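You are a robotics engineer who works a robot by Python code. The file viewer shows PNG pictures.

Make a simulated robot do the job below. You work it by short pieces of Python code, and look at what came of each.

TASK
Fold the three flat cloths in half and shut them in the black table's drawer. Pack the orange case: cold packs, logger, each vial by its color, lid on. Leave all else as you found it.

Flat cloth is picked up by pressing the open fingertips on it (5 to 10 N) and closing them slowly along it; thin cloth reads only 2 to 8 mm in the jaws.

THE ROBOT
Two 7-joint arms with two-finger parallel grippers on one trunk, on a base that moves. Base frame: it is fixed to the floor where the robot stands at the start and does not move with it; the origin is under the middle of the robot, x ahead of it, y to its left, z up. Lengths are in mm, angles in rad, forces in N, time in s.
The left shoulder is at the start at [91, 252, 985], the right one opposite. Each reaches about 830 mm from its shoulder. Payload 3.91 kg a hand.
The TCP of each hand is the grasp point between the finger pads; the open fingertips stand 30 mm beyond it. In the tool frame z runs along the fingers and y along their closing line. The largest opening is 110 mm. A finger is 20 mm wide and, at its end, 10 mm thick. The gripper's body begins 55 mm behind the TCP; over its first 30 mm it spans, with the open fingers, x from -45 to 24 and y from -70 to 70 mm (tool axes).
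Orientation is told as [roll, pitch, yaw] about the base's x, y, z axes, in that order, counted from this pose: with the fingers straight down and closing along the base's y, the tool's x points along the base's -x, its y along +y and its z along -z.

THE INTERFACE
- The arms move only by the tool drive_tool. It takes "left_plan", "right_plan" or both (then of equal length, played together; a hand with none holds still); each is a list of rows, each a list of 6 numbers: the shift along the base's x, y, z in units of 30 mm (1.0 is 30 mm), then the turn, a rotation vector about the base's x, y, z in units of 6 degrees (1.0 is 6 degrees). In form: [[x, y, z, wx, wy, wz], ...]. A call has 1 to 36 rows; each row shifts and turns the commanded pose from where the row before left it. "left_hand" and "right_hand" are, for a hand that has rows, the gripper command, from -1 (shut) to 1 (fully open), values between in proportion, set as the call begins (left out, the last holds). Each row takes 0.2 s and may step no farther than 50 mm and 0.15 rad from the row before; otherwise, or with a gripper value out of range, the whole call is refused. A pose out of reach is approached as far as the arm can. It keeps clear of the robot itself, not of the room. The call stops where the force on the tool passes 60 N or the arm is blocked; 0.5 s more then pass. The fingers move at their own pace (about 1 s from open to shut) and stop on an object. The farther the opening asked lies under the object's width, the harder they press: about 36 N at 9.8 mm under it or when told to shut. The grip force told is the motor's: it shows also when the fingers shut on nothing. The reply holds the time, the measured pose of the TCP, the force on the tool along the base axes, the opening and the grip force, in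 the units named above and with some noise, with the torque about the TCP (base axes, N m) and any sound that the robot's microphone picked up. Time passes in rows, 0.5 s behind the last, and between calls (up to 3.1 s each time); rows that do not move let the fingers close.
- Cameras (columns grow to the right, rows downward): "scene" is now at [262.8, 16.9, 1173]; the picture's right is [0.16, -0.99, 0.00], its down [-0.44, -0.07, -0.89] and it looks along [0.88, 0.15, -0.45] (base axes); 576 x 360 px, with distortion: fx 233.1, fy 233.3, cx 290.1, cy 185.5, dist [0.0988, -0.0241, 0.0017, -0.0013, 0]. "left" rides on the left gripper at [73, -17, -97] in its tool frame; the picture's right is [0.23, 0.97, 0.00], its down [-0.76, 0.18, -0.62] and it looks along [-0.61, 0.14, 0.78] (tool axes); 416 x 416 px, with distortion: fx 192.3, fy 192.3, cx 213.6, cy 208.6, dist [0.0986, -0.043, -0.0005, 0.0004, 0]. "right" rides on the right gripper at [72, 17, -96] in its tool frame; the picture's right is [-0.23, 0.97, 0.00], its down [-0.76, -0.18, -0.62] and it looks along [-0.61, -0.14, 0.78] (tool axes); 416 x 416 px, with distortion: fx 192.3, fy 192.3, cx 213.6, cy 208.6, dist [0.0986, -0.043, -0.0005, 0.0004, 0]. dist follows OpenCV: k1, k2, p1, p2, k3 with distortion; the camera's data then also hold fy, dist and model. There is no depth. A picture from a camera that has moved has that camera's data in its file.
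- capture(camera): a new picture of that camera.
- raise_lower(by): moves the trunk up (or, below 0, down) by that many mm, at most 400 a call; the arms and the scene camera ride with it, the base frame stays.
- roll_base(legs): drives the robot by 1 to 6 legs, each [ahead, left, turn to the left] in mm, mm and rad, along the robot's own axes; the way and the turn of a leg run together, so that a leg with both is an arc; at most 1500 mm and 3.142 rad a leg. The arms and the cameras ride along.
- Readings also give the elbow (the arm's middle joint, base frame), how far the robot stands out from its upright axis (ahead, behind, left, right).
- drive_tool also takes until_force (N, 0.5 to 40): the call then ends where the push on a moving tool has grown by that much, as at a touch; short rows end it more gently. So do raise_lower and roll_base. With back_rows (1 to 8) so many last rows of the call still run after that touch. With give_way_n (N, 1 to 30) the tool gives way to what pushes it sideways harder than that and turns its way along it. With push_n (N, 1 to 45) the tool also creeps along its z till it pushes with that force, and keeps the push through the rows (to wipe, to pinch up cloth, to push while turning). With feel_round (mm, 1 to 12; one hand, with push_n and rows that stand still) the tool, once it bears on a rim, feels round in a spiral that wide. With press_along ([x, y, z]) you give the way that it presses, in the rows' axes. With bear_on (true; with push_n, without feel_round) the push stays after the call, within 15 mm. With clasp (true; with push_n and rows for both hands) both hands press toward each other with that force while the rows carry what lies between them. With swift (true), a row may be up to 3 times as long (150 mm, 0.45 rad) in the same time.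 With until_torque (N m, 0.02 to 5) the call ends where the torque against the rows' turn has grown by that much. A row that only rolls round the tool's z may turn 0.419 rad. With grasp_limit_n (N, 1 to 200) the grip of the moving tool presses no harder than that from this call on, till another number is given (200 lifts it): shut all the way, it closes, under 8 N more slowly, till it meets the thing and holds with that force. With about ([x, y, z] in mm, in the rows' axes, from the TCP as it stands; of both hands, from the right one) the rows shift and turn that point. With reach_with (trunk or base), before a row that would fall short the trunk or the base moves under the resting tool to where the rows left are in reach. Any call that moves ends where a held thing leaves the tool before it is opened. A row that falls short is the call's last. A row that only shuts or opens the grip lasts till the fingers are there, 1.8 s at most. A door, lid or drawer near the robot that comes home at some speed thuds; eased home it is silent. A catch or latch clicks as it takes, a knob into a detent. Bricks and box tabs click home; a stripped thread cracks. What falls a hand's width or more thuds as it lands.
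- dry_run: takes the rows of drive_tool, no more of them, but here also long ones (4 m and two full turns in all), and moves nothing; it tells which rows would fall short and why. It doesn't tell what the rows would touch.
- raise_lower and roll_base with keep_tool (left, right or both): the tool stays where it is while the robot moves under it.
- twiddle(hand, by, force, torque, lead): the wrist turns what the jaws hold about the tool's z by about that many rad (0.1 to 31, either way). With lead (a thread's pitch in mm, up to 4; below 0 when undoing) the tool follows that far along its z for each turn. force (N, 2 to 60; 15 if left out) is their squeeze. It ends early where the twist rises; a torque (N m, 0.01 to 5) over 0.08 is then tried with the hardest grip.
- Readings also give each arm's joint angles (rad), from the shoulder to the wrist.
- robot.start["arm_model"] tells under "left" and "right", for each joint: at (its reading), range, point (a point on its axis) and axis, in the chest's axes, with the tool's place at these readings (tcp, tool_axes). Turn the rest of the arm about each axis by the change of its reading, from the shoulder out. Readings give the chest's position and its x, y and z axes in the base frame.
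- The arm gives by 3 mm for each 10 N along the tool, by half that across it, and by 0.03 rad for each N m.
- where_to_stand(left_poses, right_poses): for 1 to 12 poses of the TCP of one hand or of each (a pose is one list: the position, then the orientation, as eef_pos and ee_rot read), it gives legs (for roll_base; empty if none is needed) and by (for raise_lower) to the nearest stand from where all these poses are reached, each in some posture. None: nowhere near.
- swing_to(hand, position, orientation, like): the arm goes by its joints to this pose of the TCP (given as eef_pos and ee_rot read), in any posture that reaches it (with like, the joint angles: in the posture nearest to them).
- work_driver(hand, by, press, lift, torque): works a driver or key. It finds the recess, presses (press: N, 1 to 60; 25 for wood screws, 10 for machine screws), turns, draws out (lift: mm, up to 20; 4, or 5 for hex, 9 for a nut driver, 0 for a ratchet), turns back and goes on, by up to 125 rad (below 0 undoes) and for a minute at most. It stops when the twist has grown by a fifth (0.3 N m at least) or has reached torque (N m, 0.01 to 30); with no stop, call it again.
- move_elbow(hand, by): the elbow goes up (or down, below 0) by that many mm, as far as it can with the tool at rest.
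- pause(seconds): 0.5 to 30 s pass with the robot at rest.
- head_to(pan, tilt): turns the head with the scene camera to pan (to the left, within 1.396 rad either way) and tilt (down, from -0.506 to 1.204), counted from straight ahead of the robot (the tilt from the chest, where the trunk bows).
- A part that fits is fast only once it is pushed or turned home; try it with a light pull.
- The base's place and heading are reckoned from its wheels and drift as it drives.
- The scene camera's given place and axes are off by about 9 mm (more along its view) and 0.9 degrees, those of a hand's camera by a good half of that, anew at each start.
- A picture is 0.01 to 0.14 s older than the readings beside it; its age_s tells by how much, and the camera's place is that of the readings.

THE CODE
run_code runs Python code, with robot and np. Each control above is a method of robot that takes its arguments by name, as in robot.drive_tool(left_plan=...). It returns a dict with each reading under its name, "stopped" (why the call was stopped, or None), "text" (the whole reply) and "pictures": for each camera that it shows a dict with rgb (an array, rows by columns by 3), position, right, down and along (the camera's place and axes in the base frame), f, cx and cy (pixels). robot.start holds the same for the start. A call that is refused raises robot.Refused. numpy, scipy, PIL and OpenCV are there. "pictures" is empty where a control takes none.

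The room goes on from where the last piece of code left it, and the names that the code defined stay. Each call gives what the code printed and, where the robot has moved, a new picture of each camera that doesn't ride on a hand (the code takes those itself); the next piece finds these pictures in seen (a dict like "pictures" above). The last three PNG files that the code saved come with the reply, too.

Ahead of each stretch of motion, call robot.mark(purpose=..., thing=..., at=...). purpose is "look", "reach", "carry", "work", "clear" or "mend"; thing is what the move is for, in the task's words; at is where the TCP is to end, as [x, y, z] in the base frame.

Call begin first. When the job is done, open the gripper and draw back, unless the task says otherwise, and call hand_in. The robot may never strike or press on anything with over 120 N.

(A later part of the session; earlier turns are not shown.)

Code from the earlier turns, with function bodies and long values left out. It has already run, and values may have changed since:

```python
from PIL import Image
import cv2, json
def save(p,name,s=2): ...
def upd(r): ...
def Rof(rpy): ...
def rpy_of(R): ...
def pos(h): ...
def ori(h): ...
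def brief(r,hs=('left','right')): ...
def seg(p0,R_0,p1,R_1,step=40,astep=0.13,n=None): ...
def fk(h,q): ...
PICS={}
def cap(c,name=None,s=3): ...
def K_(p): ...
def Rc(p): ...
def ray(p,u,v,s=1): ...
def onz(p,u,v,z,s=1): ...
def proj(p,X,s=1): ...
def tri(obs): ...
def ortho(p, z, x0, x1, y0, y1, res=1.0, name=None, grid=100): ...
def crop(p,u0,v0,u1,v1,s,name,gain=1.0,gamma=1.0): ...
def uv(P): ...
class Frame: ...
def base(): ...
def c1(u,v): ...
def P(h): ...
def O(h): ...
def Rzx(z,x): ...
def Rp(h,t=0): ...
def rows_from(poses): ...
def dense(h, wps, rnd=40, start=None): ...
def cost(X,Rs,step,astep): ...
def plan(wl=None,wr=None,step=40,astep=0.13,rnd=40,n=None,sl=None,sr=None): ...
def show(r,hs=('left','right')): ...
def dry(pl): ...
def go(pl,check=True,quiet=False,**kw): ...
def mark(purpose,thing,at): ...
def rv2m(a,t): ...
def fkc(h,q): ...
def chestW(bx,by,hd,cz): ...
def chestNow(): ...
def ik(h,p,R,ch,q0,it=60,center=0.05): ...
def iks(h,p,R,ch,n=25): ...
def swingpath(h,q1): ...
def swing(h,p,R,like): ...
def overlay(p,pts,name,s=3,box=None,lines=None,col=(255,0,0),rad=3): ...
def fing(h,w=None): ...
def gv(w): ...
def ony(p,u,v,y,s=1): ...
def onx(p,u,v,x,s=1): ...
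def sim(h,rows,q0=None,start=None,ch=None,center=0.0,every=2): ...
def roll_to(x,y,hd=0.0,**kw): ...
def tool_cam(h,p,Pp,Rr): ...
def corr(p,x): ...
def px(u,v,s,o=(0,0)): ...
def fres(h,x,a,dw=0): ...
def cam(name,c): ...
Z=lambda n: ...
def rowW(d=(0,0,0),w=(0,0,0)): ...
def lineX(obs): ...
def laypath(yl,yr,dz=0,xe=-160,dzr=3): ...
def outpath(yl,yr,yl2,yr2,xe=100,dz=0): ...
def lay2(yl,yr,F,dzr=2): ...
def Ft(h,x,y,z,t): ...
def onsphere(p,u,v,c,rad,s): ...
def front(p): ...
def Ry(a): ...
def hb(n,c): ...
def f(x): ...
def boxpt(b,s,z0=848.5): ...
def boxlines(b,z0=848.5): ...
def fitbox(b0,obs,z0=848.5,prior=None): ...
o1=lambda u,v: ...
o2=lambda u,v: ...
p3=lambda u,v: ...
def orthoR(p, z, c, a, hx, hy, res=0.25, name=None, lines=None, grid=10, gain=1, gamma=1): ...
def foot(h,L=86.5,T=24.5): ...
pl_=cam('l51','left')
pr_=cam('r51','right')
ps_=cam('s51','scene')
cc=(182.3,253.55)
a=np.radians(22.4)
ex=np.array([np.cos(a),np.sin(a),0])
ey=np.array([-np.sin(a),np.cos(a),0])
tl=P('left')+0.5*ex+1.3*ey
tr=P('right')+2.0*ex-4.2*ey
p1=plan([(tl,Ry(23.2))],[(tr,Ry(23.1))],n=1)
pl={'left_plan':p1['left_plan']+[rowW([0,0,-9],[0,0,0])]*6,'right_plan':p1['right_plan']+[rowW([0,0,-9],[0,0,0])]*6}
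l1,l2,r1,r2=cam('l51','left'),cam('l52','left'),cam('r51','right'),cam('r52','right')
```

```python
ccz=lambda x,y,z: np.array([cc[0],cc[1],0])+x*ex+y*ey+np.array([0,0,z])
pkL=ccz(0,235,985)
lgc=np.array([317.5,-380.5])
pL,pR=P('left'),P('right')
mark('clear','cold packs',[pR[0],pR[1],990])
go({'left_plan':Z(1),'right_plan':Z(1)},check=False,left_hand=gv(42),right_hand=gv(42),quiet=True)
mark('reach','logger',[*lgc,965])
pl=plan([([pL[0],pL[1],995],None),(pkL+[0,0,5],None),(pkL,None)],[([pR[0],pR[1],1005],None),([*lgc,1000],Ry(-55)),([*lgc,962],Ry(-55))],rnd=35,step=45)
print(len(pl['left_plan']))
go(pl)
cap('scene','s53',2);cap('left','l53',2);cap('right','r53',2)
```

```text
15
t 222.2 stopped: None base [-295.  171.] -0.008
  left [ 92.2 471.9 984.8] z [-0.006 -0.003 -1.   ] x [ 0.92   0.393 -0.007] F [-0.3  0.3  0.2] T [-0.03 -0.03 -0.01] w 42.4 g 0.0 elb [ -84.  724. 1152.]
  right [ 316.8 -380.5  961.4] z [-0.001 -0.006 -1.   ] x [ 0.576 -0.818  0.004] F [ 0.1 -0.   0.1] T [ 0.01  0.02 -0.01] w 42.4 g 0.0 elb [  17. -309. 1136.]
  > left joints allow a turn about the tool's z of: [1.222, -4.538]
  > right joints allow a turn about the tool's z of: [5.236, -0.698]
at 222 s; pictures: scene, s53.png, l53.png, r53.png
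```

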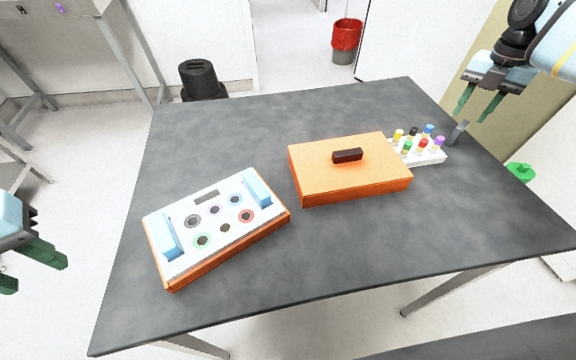

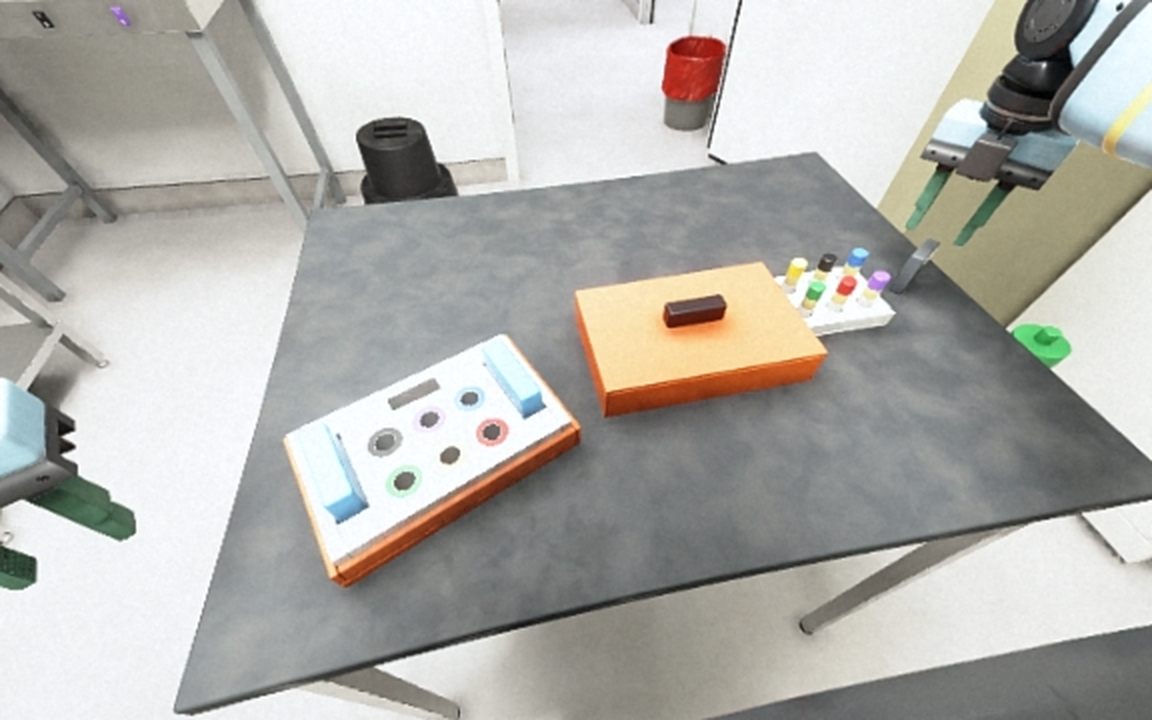

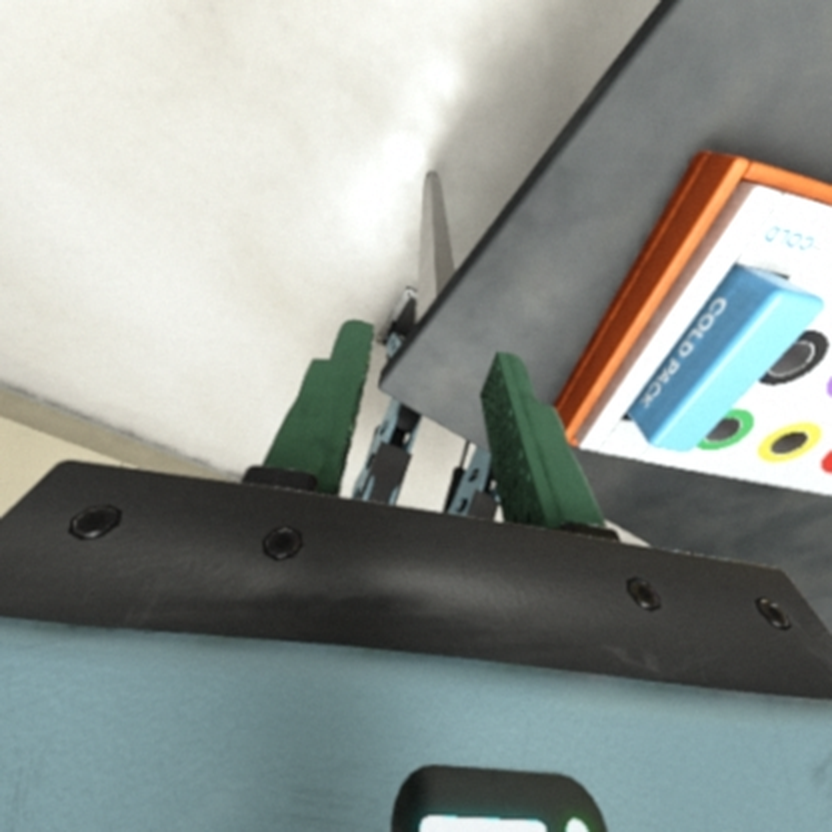

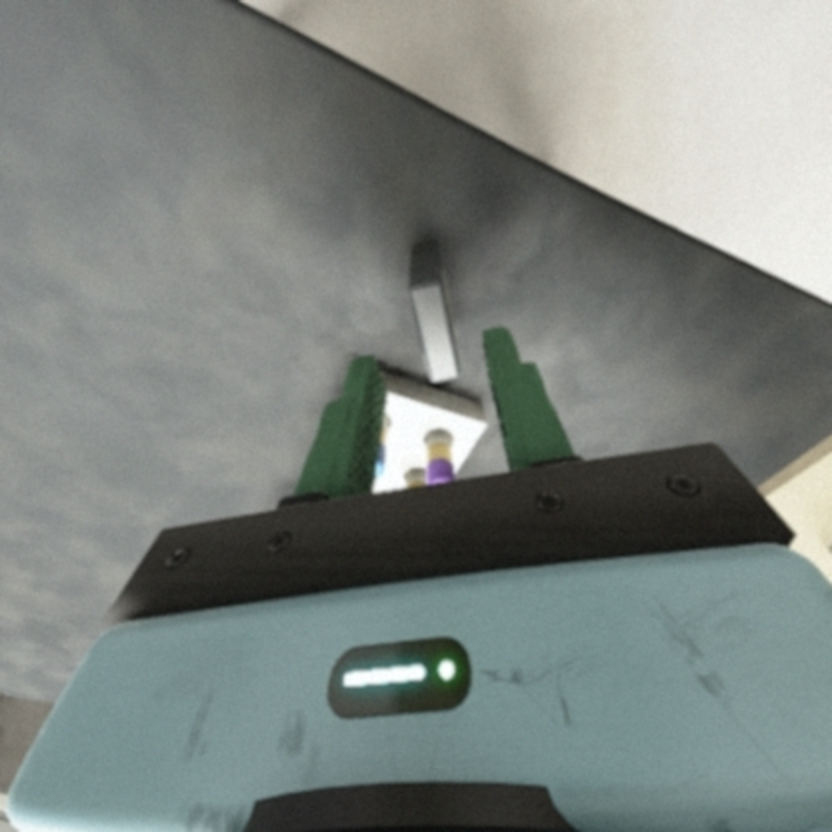

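```python
r3=cam('r53','right'); r0=cam('r50','right')
b=np.array([317.5,-380.5,-55,50,14,56])
overlay(r3,None,'a',8,(185,105,255,205),boxlines(b,850))
overlay(r0,None,'b',6,(30,0,150,100),boxlines(b,850))
crop(r3,185,105,255,205,8,'c',1.3,0.8)
```

```text
at 222 s; pictures: a.png, b.png, c.png
```

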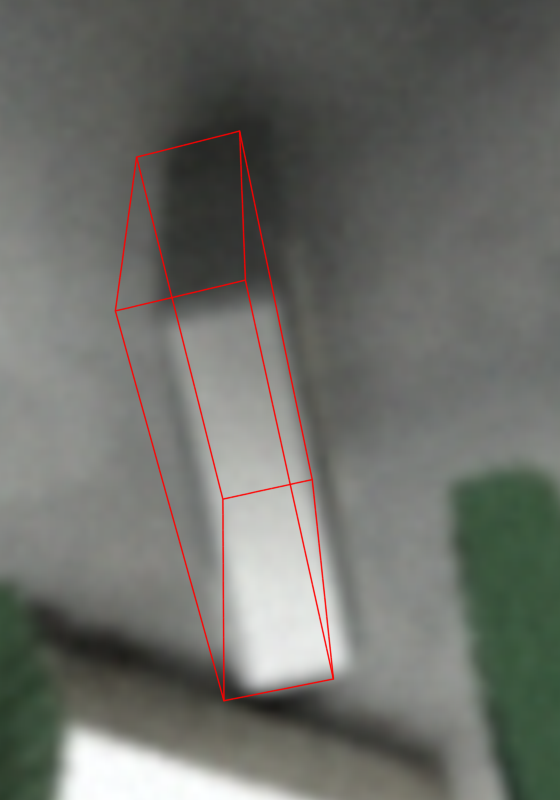

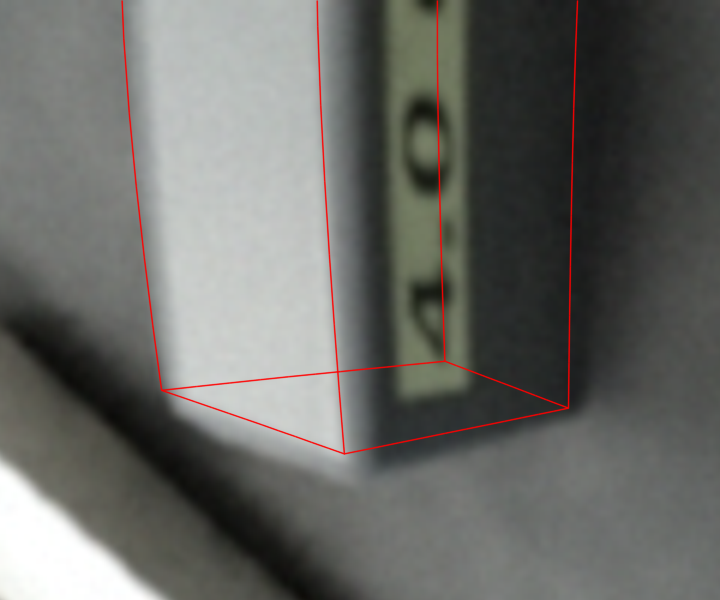

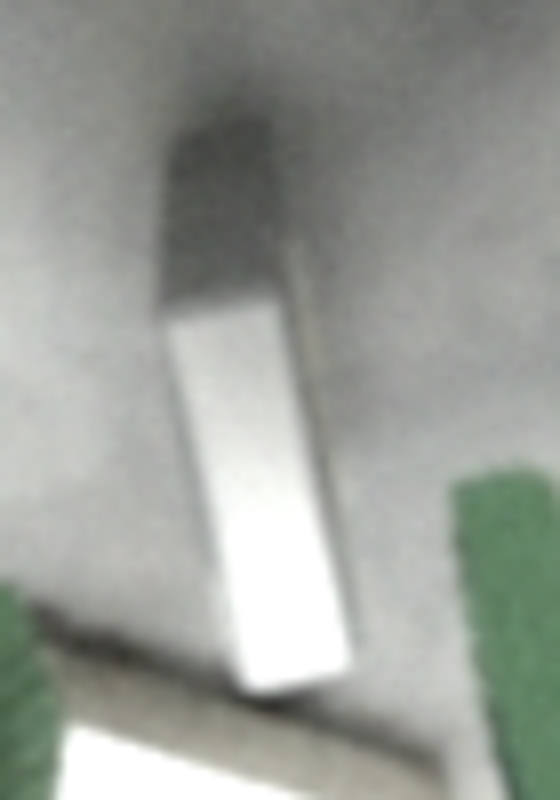

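```python
o1=(185,105);o2=(30,0)
obs=[(r3,(1,1,1),px(155,318,8,o1)),(r3,(1,-1,1),px(283,292,8,o1)),(r3,(-1,1,1),px(232,703,8,o1)),(r3,(-1,-1,1),px(357,672,8,o1)),(r3,(1,1,0),px(170,140,8,o1)),(r3,(1,-1,0),px(268,113,8,o1))]
ob2=[(r0,(-1,-1,1),px(362,484,6,o2)),(r0,(-1,1,1),px(160,415,6,o2)),(r0,(-1,-1,0),px(580,412,6,o2))]
b1=fitbox(b,obs,850); b2=fitbox(b,obs+ob2,850)
overlay(r3,None,'a',8,(185,105,255,205),boxlines(b2,850))
overlay(r0,None,'b',6,(30,0,150,100),boxlines(b2,850))
overlay(cam('s53','scene'),None,'c',10,(435,110,480,155),boxlines(b2,848.5))
```

```text
[ 316.4 -385.3  -56.8   45.6   13.7   64.9] 0.78
[ 314.8 -381.9  -57.3   50.5   14.4   58.7] 2.57
at 222 s; pictures: a.png, b.png, c.png
```

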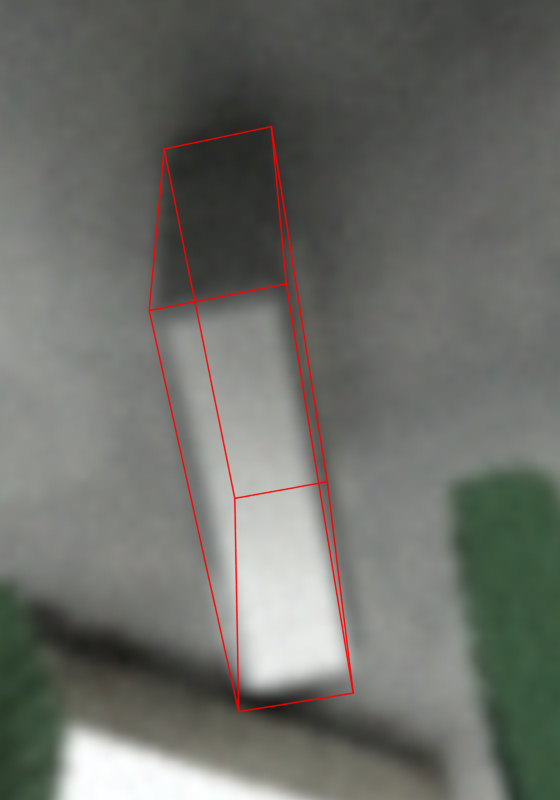

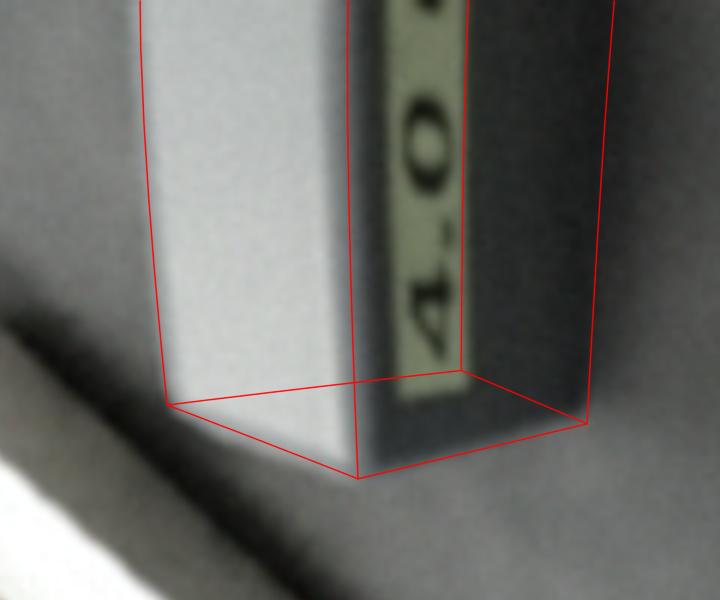

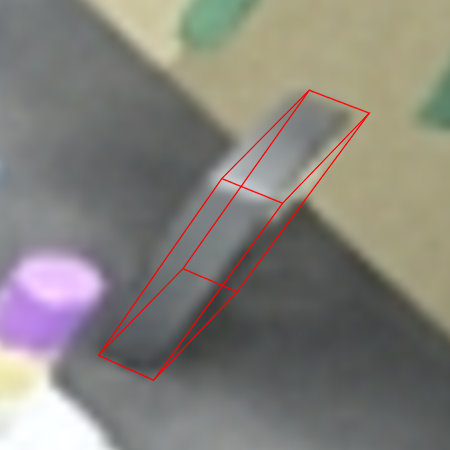

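```python
t=[315.2,-382.3,922.5]
mark('reach','logger',t)
go(plan(None,[(t,Ry(-57))],step=20),right_hand=gv(32),quiet=True)
go({'right_plan':Z(1)},check=False,right_hand=-1,grasp_limit_n=16)
cap('right','r54',2)
r4=cam('r54','right'); overlay(r4,None,'a',5,(160,90,280,250),boxlines(b2,850)+fing('right'))
```

```text
t 224.1 stopped: None base [-295.  171.] -0.008
  right [ 316.  -382.3  922.9] z [ 0.002  0.005 -1.   ] x [ 0.545 -0.839 -0.003] F [ 0.4 -0.3  0.2] T [0.04 0.05 0.  ] w 15.2 g 13.0 elb [  16. -309. 1118.]
  > right joints allow a turn about the tool's z of: [5.236, -0.698]
at 224 s; pictures: scene, r54.png, a.png
```

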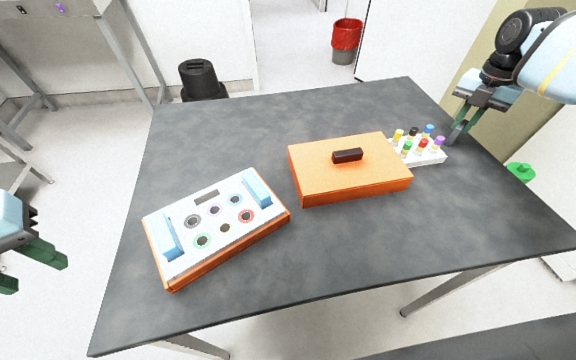

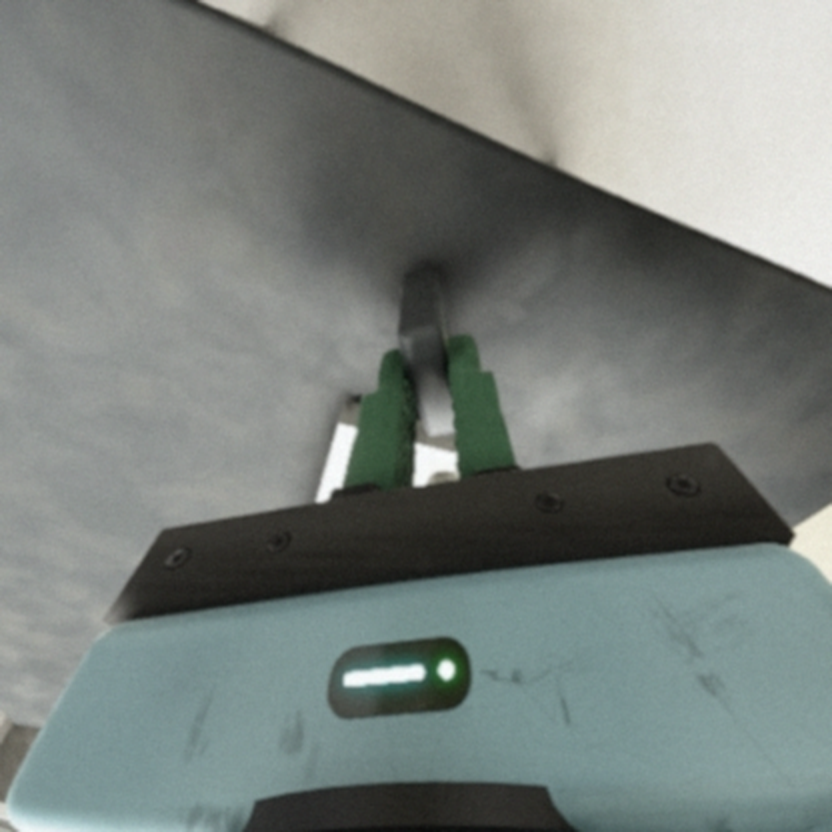

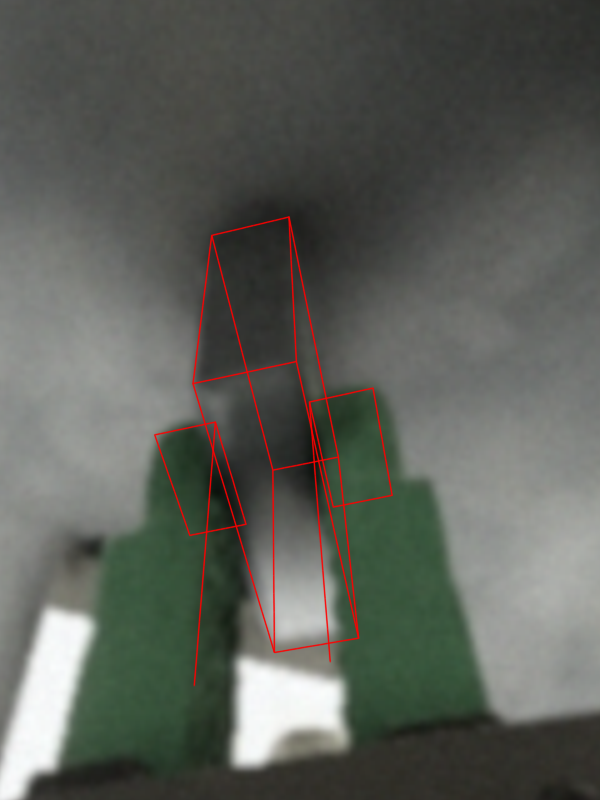

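```python
t=ccz(51.0,-5.8,980); pR=P('right')
mark('carry','logger',[t[0],t[1],936])
pl=plan(None,[([pR[0],pR[1],1022],None),([t[0],t[1],1020],Ry(-66.9)),(t,Ry(-66.9))],rnd=35,step=45)
print(len(pl['right_plan']))
go(pl)
cap('scene','s55',2);cap('left','l55',2);cap('right','r55',2)
```

```text
18
t 228.2 stopped: None base [-295.  171.] -0.008
  right [231.1 267.7 980.5] z [ 0.004 -0.004 -1.   ] x [ 0.391 -0.92   0.005] F [ 0.1 -0.  -0.1] T [ 0.    0.01 -0.01] w 15.2 g 12.9 elb [  97.   -8. 1142.]
  > right joints allow a turn about the tool's z of: [3.665, -2.094]
at 228 s; pictures: scene, s55.png, l55.png, r55.png
```

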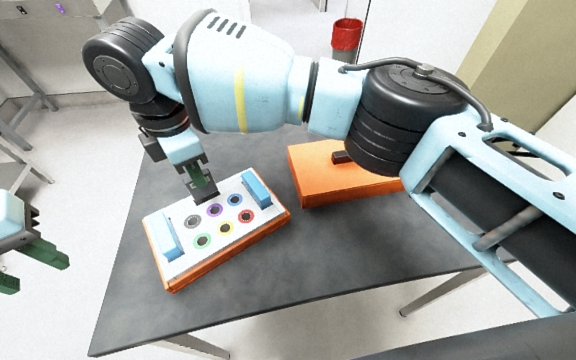

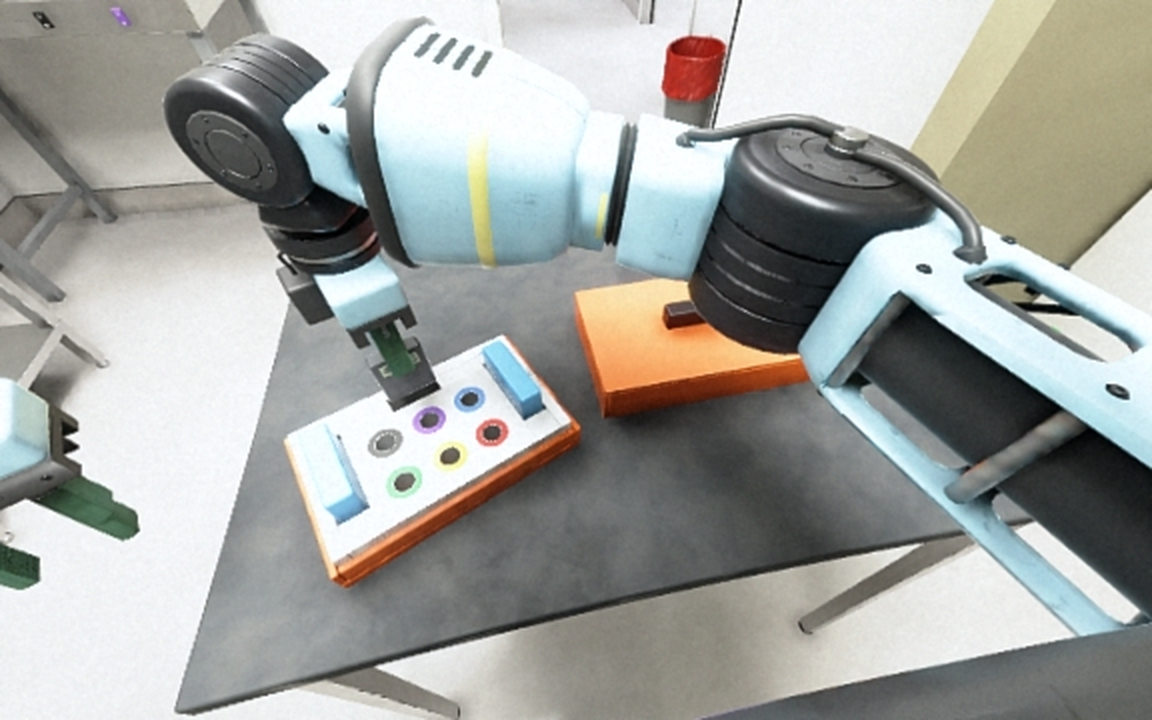

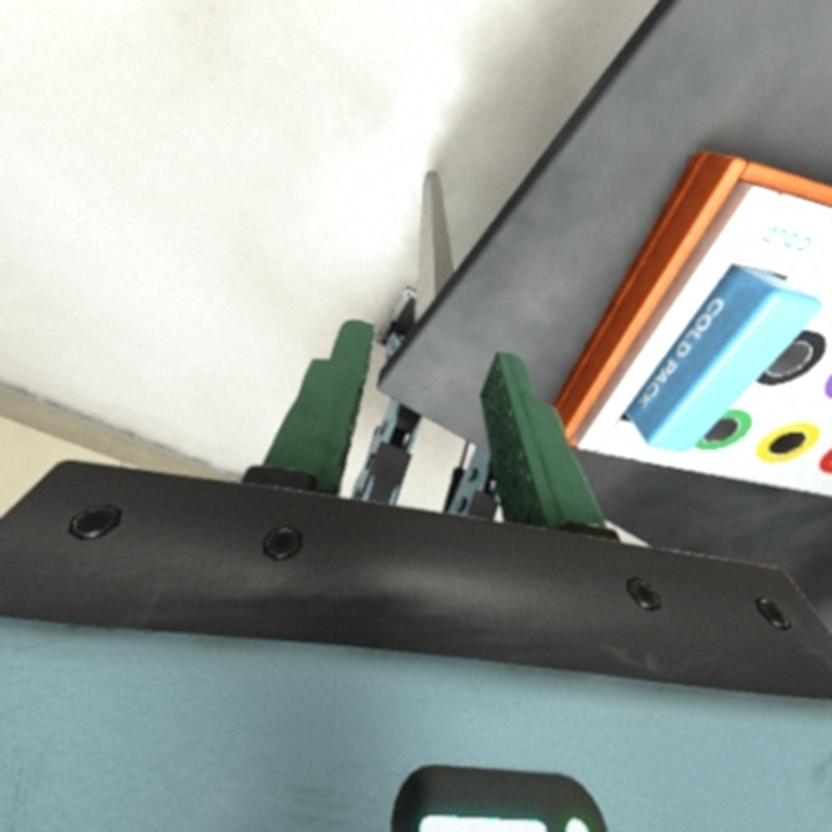

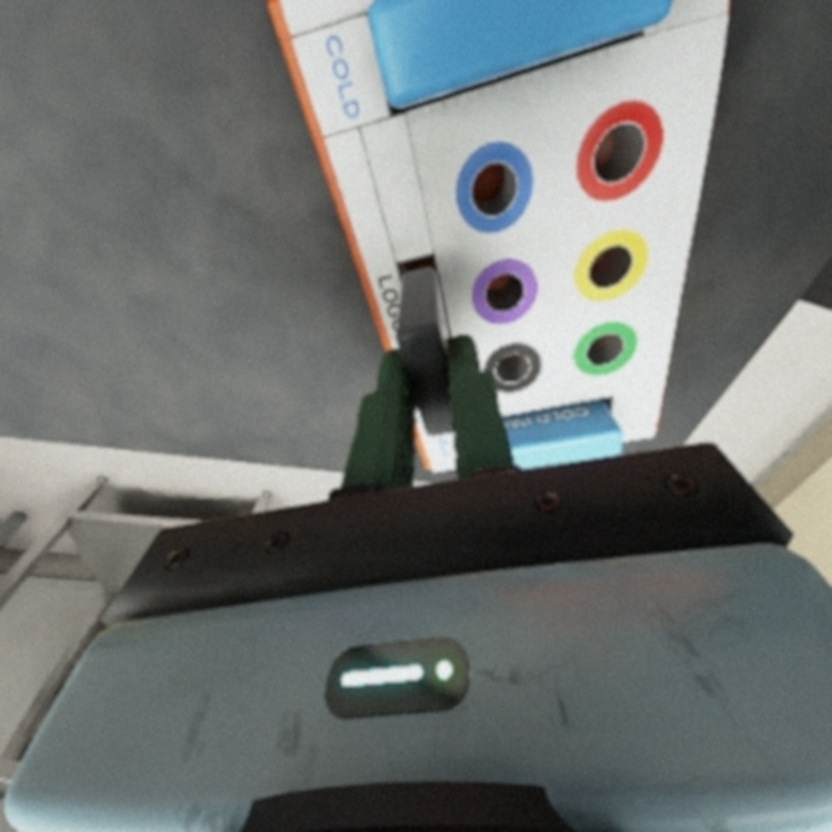

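```python
r5=cam('r55','right')
def footb(h,L,T,d,ox=0,oy=0): return [P(h)+O(h)@np.array([ox+i*L/2,oy+j*T/2,d]) for i,j in[(1,1),(1,-1),(-1,-1),(-1,1),(1,1)]]
orthoR(r5,896,cc,22.4,(-80,90),(-100,100),0.2,'a',[footb('right',49,15.2,73)])
bx=[footb('right',49,15.2,73),footb('right',49,15.2,14.5)]
overlay(r5,None,'b',10,(185,115,245,225),bx)
crop(r5,185,115,245,225,10,'c',1.6,0.7)
```

```text
at 228 s; pictures: a.png, b.png, c.png
```

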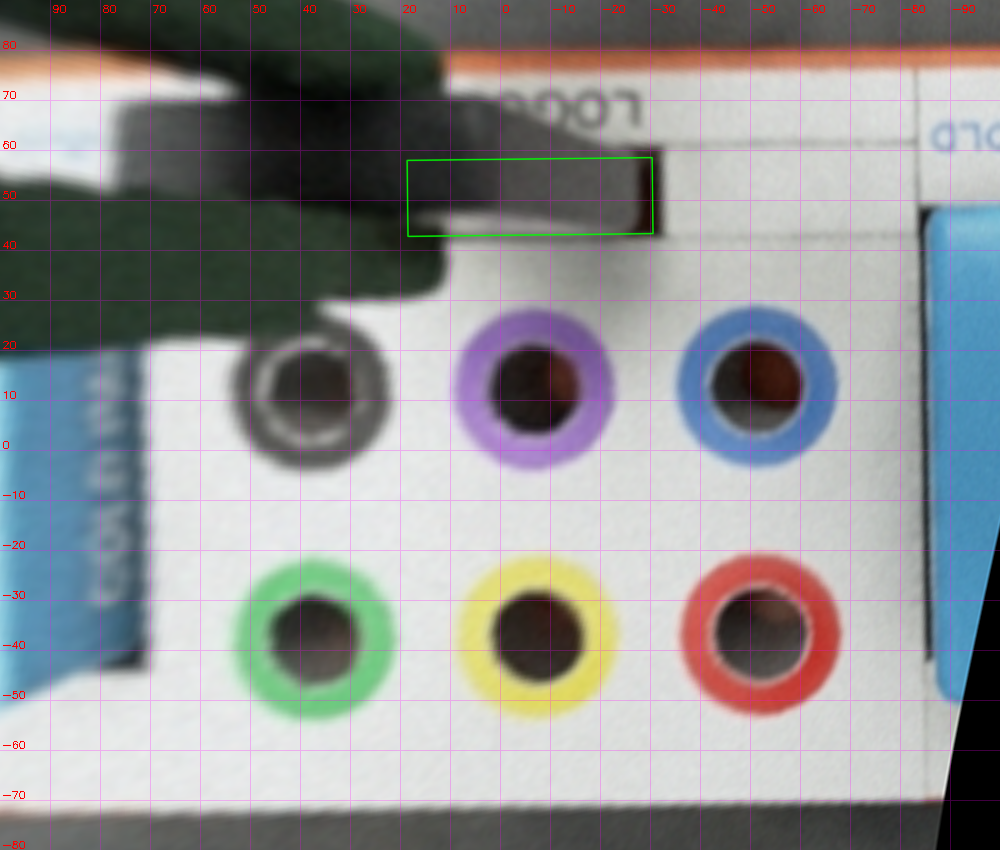

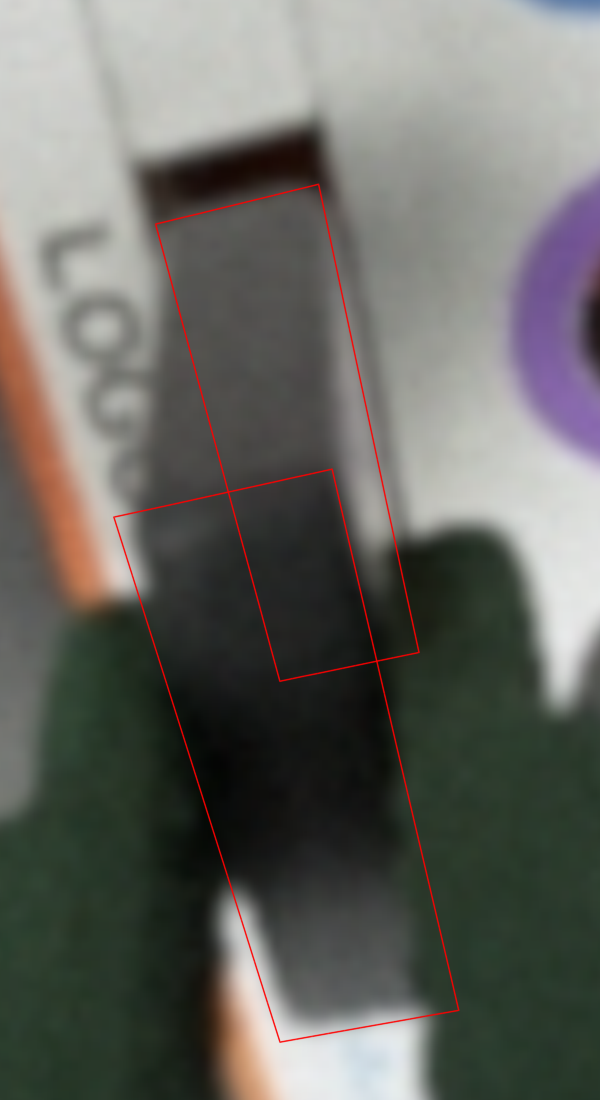

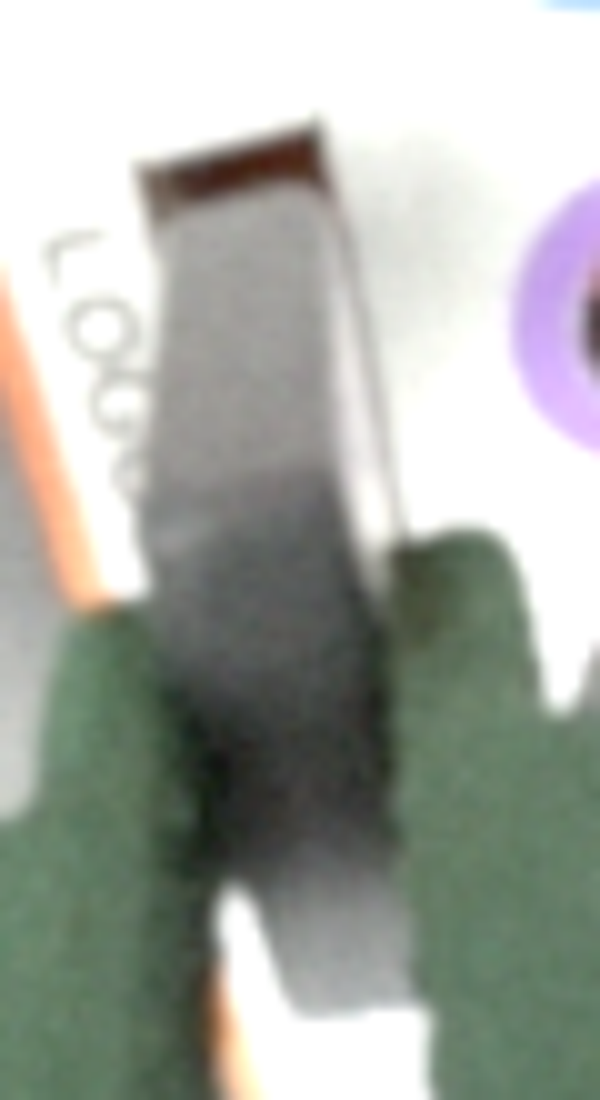

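```python
t=P('right')+1.2*ex-0.2*ey; t[2]=975
mark('carry','logger',[t[0],t[1],935])
p1=plan(None,[(t,Ry(-66.9))],n=1)
go({'right_plan':p1['right_plan']+[rowW([0,0,-9],[0,0,0])]*5},until_force=4)
cap('right','r56',2)
```

```text
t 230.9 stopped: stopped in row 6 (right hand): the force on the tool changed by as much as was asked; the commanded pose now lies on the row's line, as far along as the tool got base [-295.  171.] -0.008
  right [232.4 268.4 934.7] z [-0.005 -0.002 -1.   ] x [ 0.392 -0.92   0.   ] F [ 0.5 -0.6  0.5] T [ 0.02  0.03 -0.01] w 15.2 g 13.7 elb [  97.   -8. 1119.]
  > right joints allow a turn about the tool's z of: [3.84, -2.094]
  > stopped in row 6 (right hand): the force on the tool changed by as much as was asked; the commanded pose now lies on the row's line, as far along as the tool got
at 231 s; pictures: scene, r56.png
```

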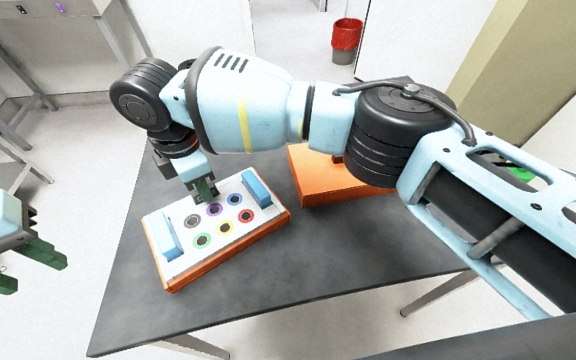

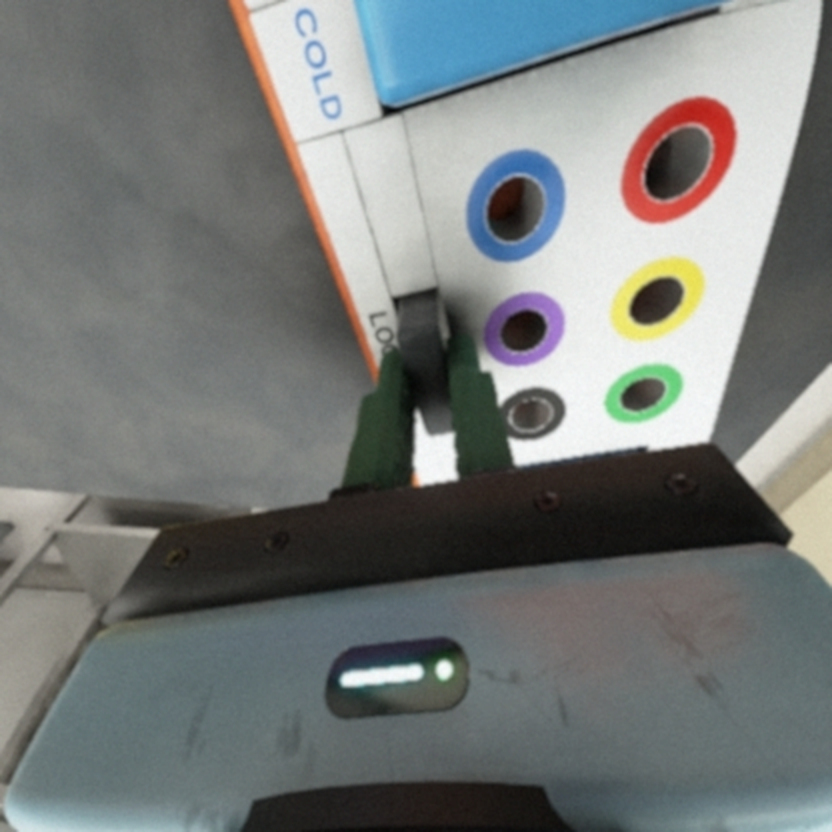

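```python
for n in['r40','r41','r42']: save(PICS[n],n+'.png',2)
for n in['r40','r41','r42','r50']: print(n,np.round(cam(n,'right')['position'],0))
```

```text
r40 [ 153. -163. 1122.]
r41 [ 268. -421. 1072.]
r42 [ 267. -422. 1031.]
r50 [ 267. -422. 1031.]
at 231 s; pictures: r40.png, r41.png, r42.png
```

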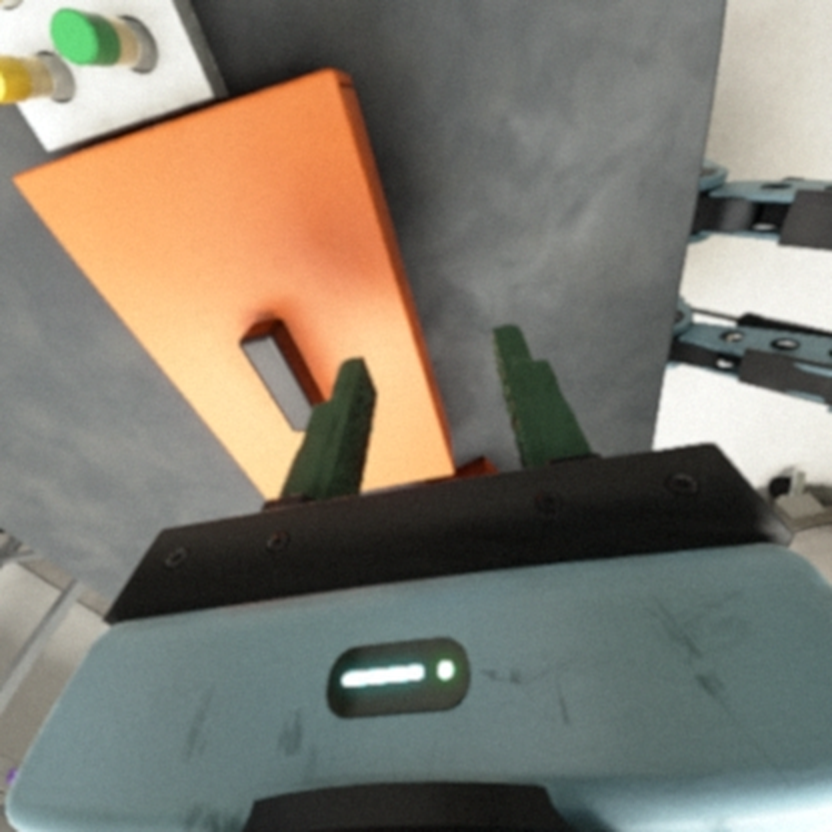

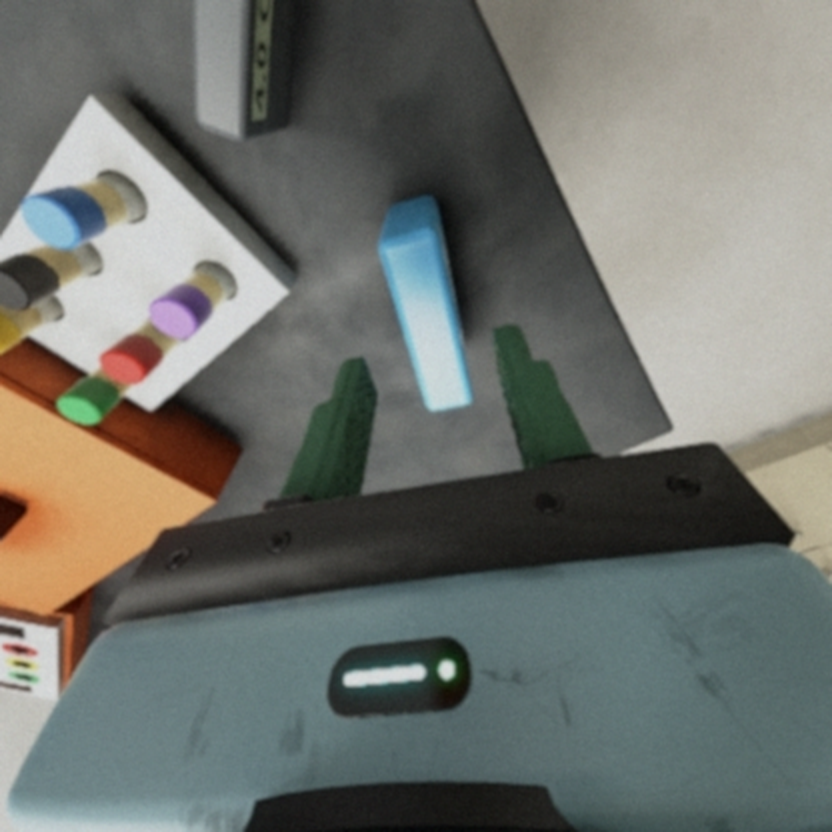

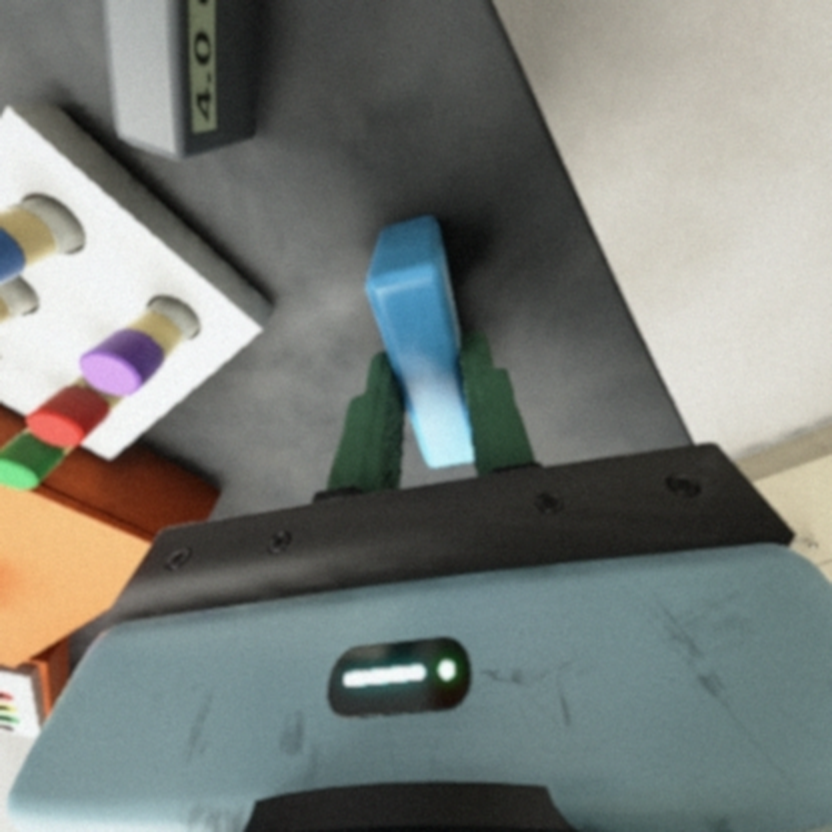

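```python
q0,q1,q2=cam('r40','right'),cam('r41','right'),cam('r42','right'); s3=cam('s53','scene')
print('green',tri([(q0,72,36,2),(q1,79,410,2),(q2,14,472,2)]))
print('red',tri([(q1,124,369,2),(q2,55,429,2)]),'purple',tri([(q1,174,319,2),(q2,112,374,2)]))
zt=916
for n,p,u,v in[('green',q1,79,410),('red',q1,124,369),('purple',q1,174,319),('blue',q1,52,222),('black',q1,3,291)]: print(n,onz(p,u,v,zt,2).round(1))
crop(s3,380,115,455,172,12,'a')
ortho(q1,zt,230,370,-350,-160,0.25,'b',10);ortho(s3,zt-1.5,230,370,-350,-160,0.25,'c',10)
```

```text
green (array([ 274.415, -211.929,  913.557]), [1.5, 0.5, 1.2])
red (array([ 273.572, -253.136,  914.937]), [0.2, 0.2]) purple (array([ 273.696, -292.287,  913.897]), [0.2, 0.2])
green [ 273.9 -214.9  916. ]
red [ 273.3 -254.2  916. ]
purple [ 273.8 -294.   916. ]
blue [ 318.8 -294.   916. ]
black [ 319.1 -252.3  916. ]
at 231 s; pictures: a.png, b.png, c.png
```

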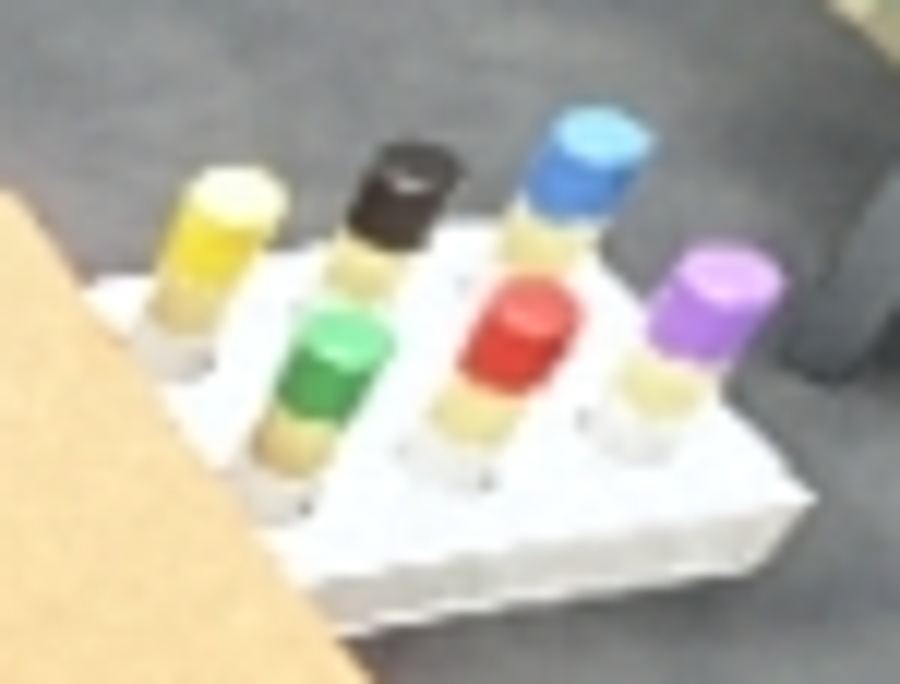

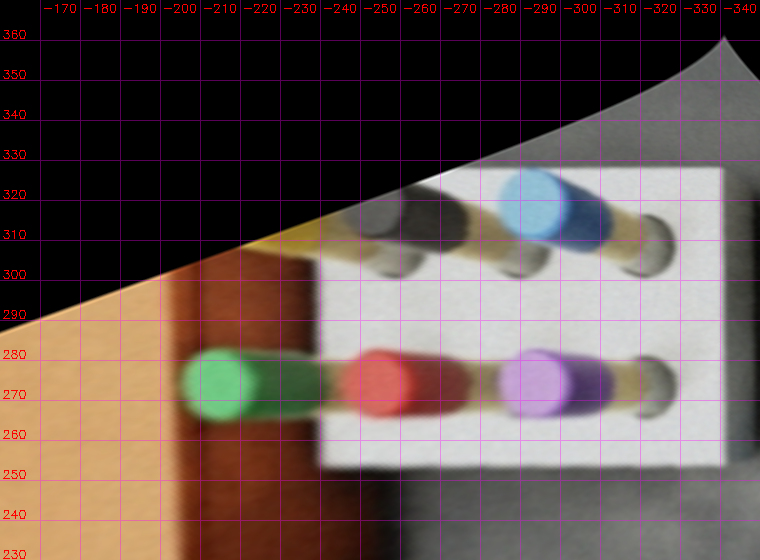

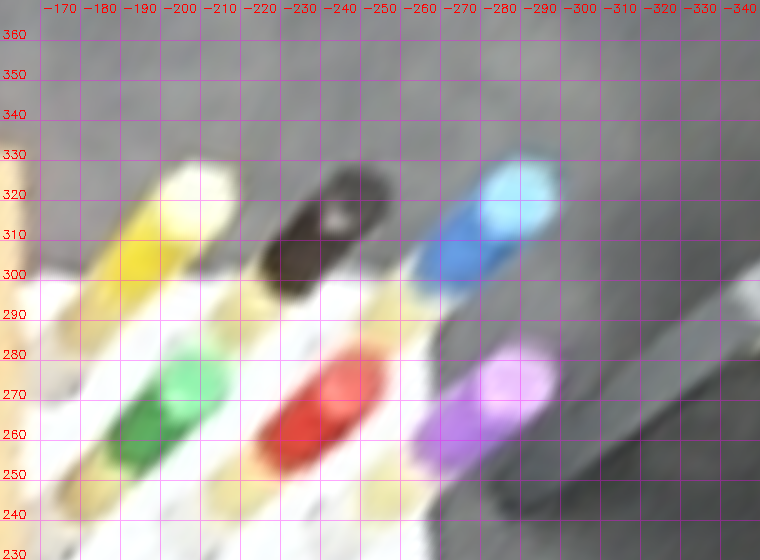

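```python
V={'green':(273.8,-212.3),'red':(273.8,-252.3),'purple':(273.8,-292.3),'yellow':(319.4,-212.3),'black':(319.4,-252.2),'blue':(319.4,-292.1)}
RV=Ry(-67)
pR=P('right')
mark('clear','logger',[pR[0],pR[1],985])
go({'right_plan':Z(1)},check=False,right_hand=gv(31),quiet=True)
mark('reach','green vial',[*V['green'],926])
pl=plan(None,[([pR[0],pR[1],988],None),([*V['green'],985],RV),([*V['green'],956],RV)],rnd=25,step=45)
print(len(pl['right_plan']))
go(pl)
cap('scene','s57',2);cap('right','r57',2)
r7=cam('r57','right')
circ=lambda c,r,z:[[c[0]+r*np.cos(t),c[1]+r*np.sin(t),z] for t in np.linspace(0,2*np.pi,25)]
overlay(r7,None,'a',4,(110,30,290,230),[circ(V[k],8.75,914) for k in V]+fing('right'))
```

```text
13
t 234.5 stopped: None base [-295.  171.] -0.008
  right [ 273.4 -212.8  955.6] z [ 0.004 -0.    -1.   ] x [ 0.394 -0.919  0.002] F [ 0.5 -0.   0.1] T [ 0.01  0.08 -0.01] w 31.2 g 0.0 elb [  -9. -335. 1126.]
  > right joints allow a turn about the tool's z of: [4.363, -1.396]
at 234 s; pictures: scene, s57.png, r57.png, a.png
```

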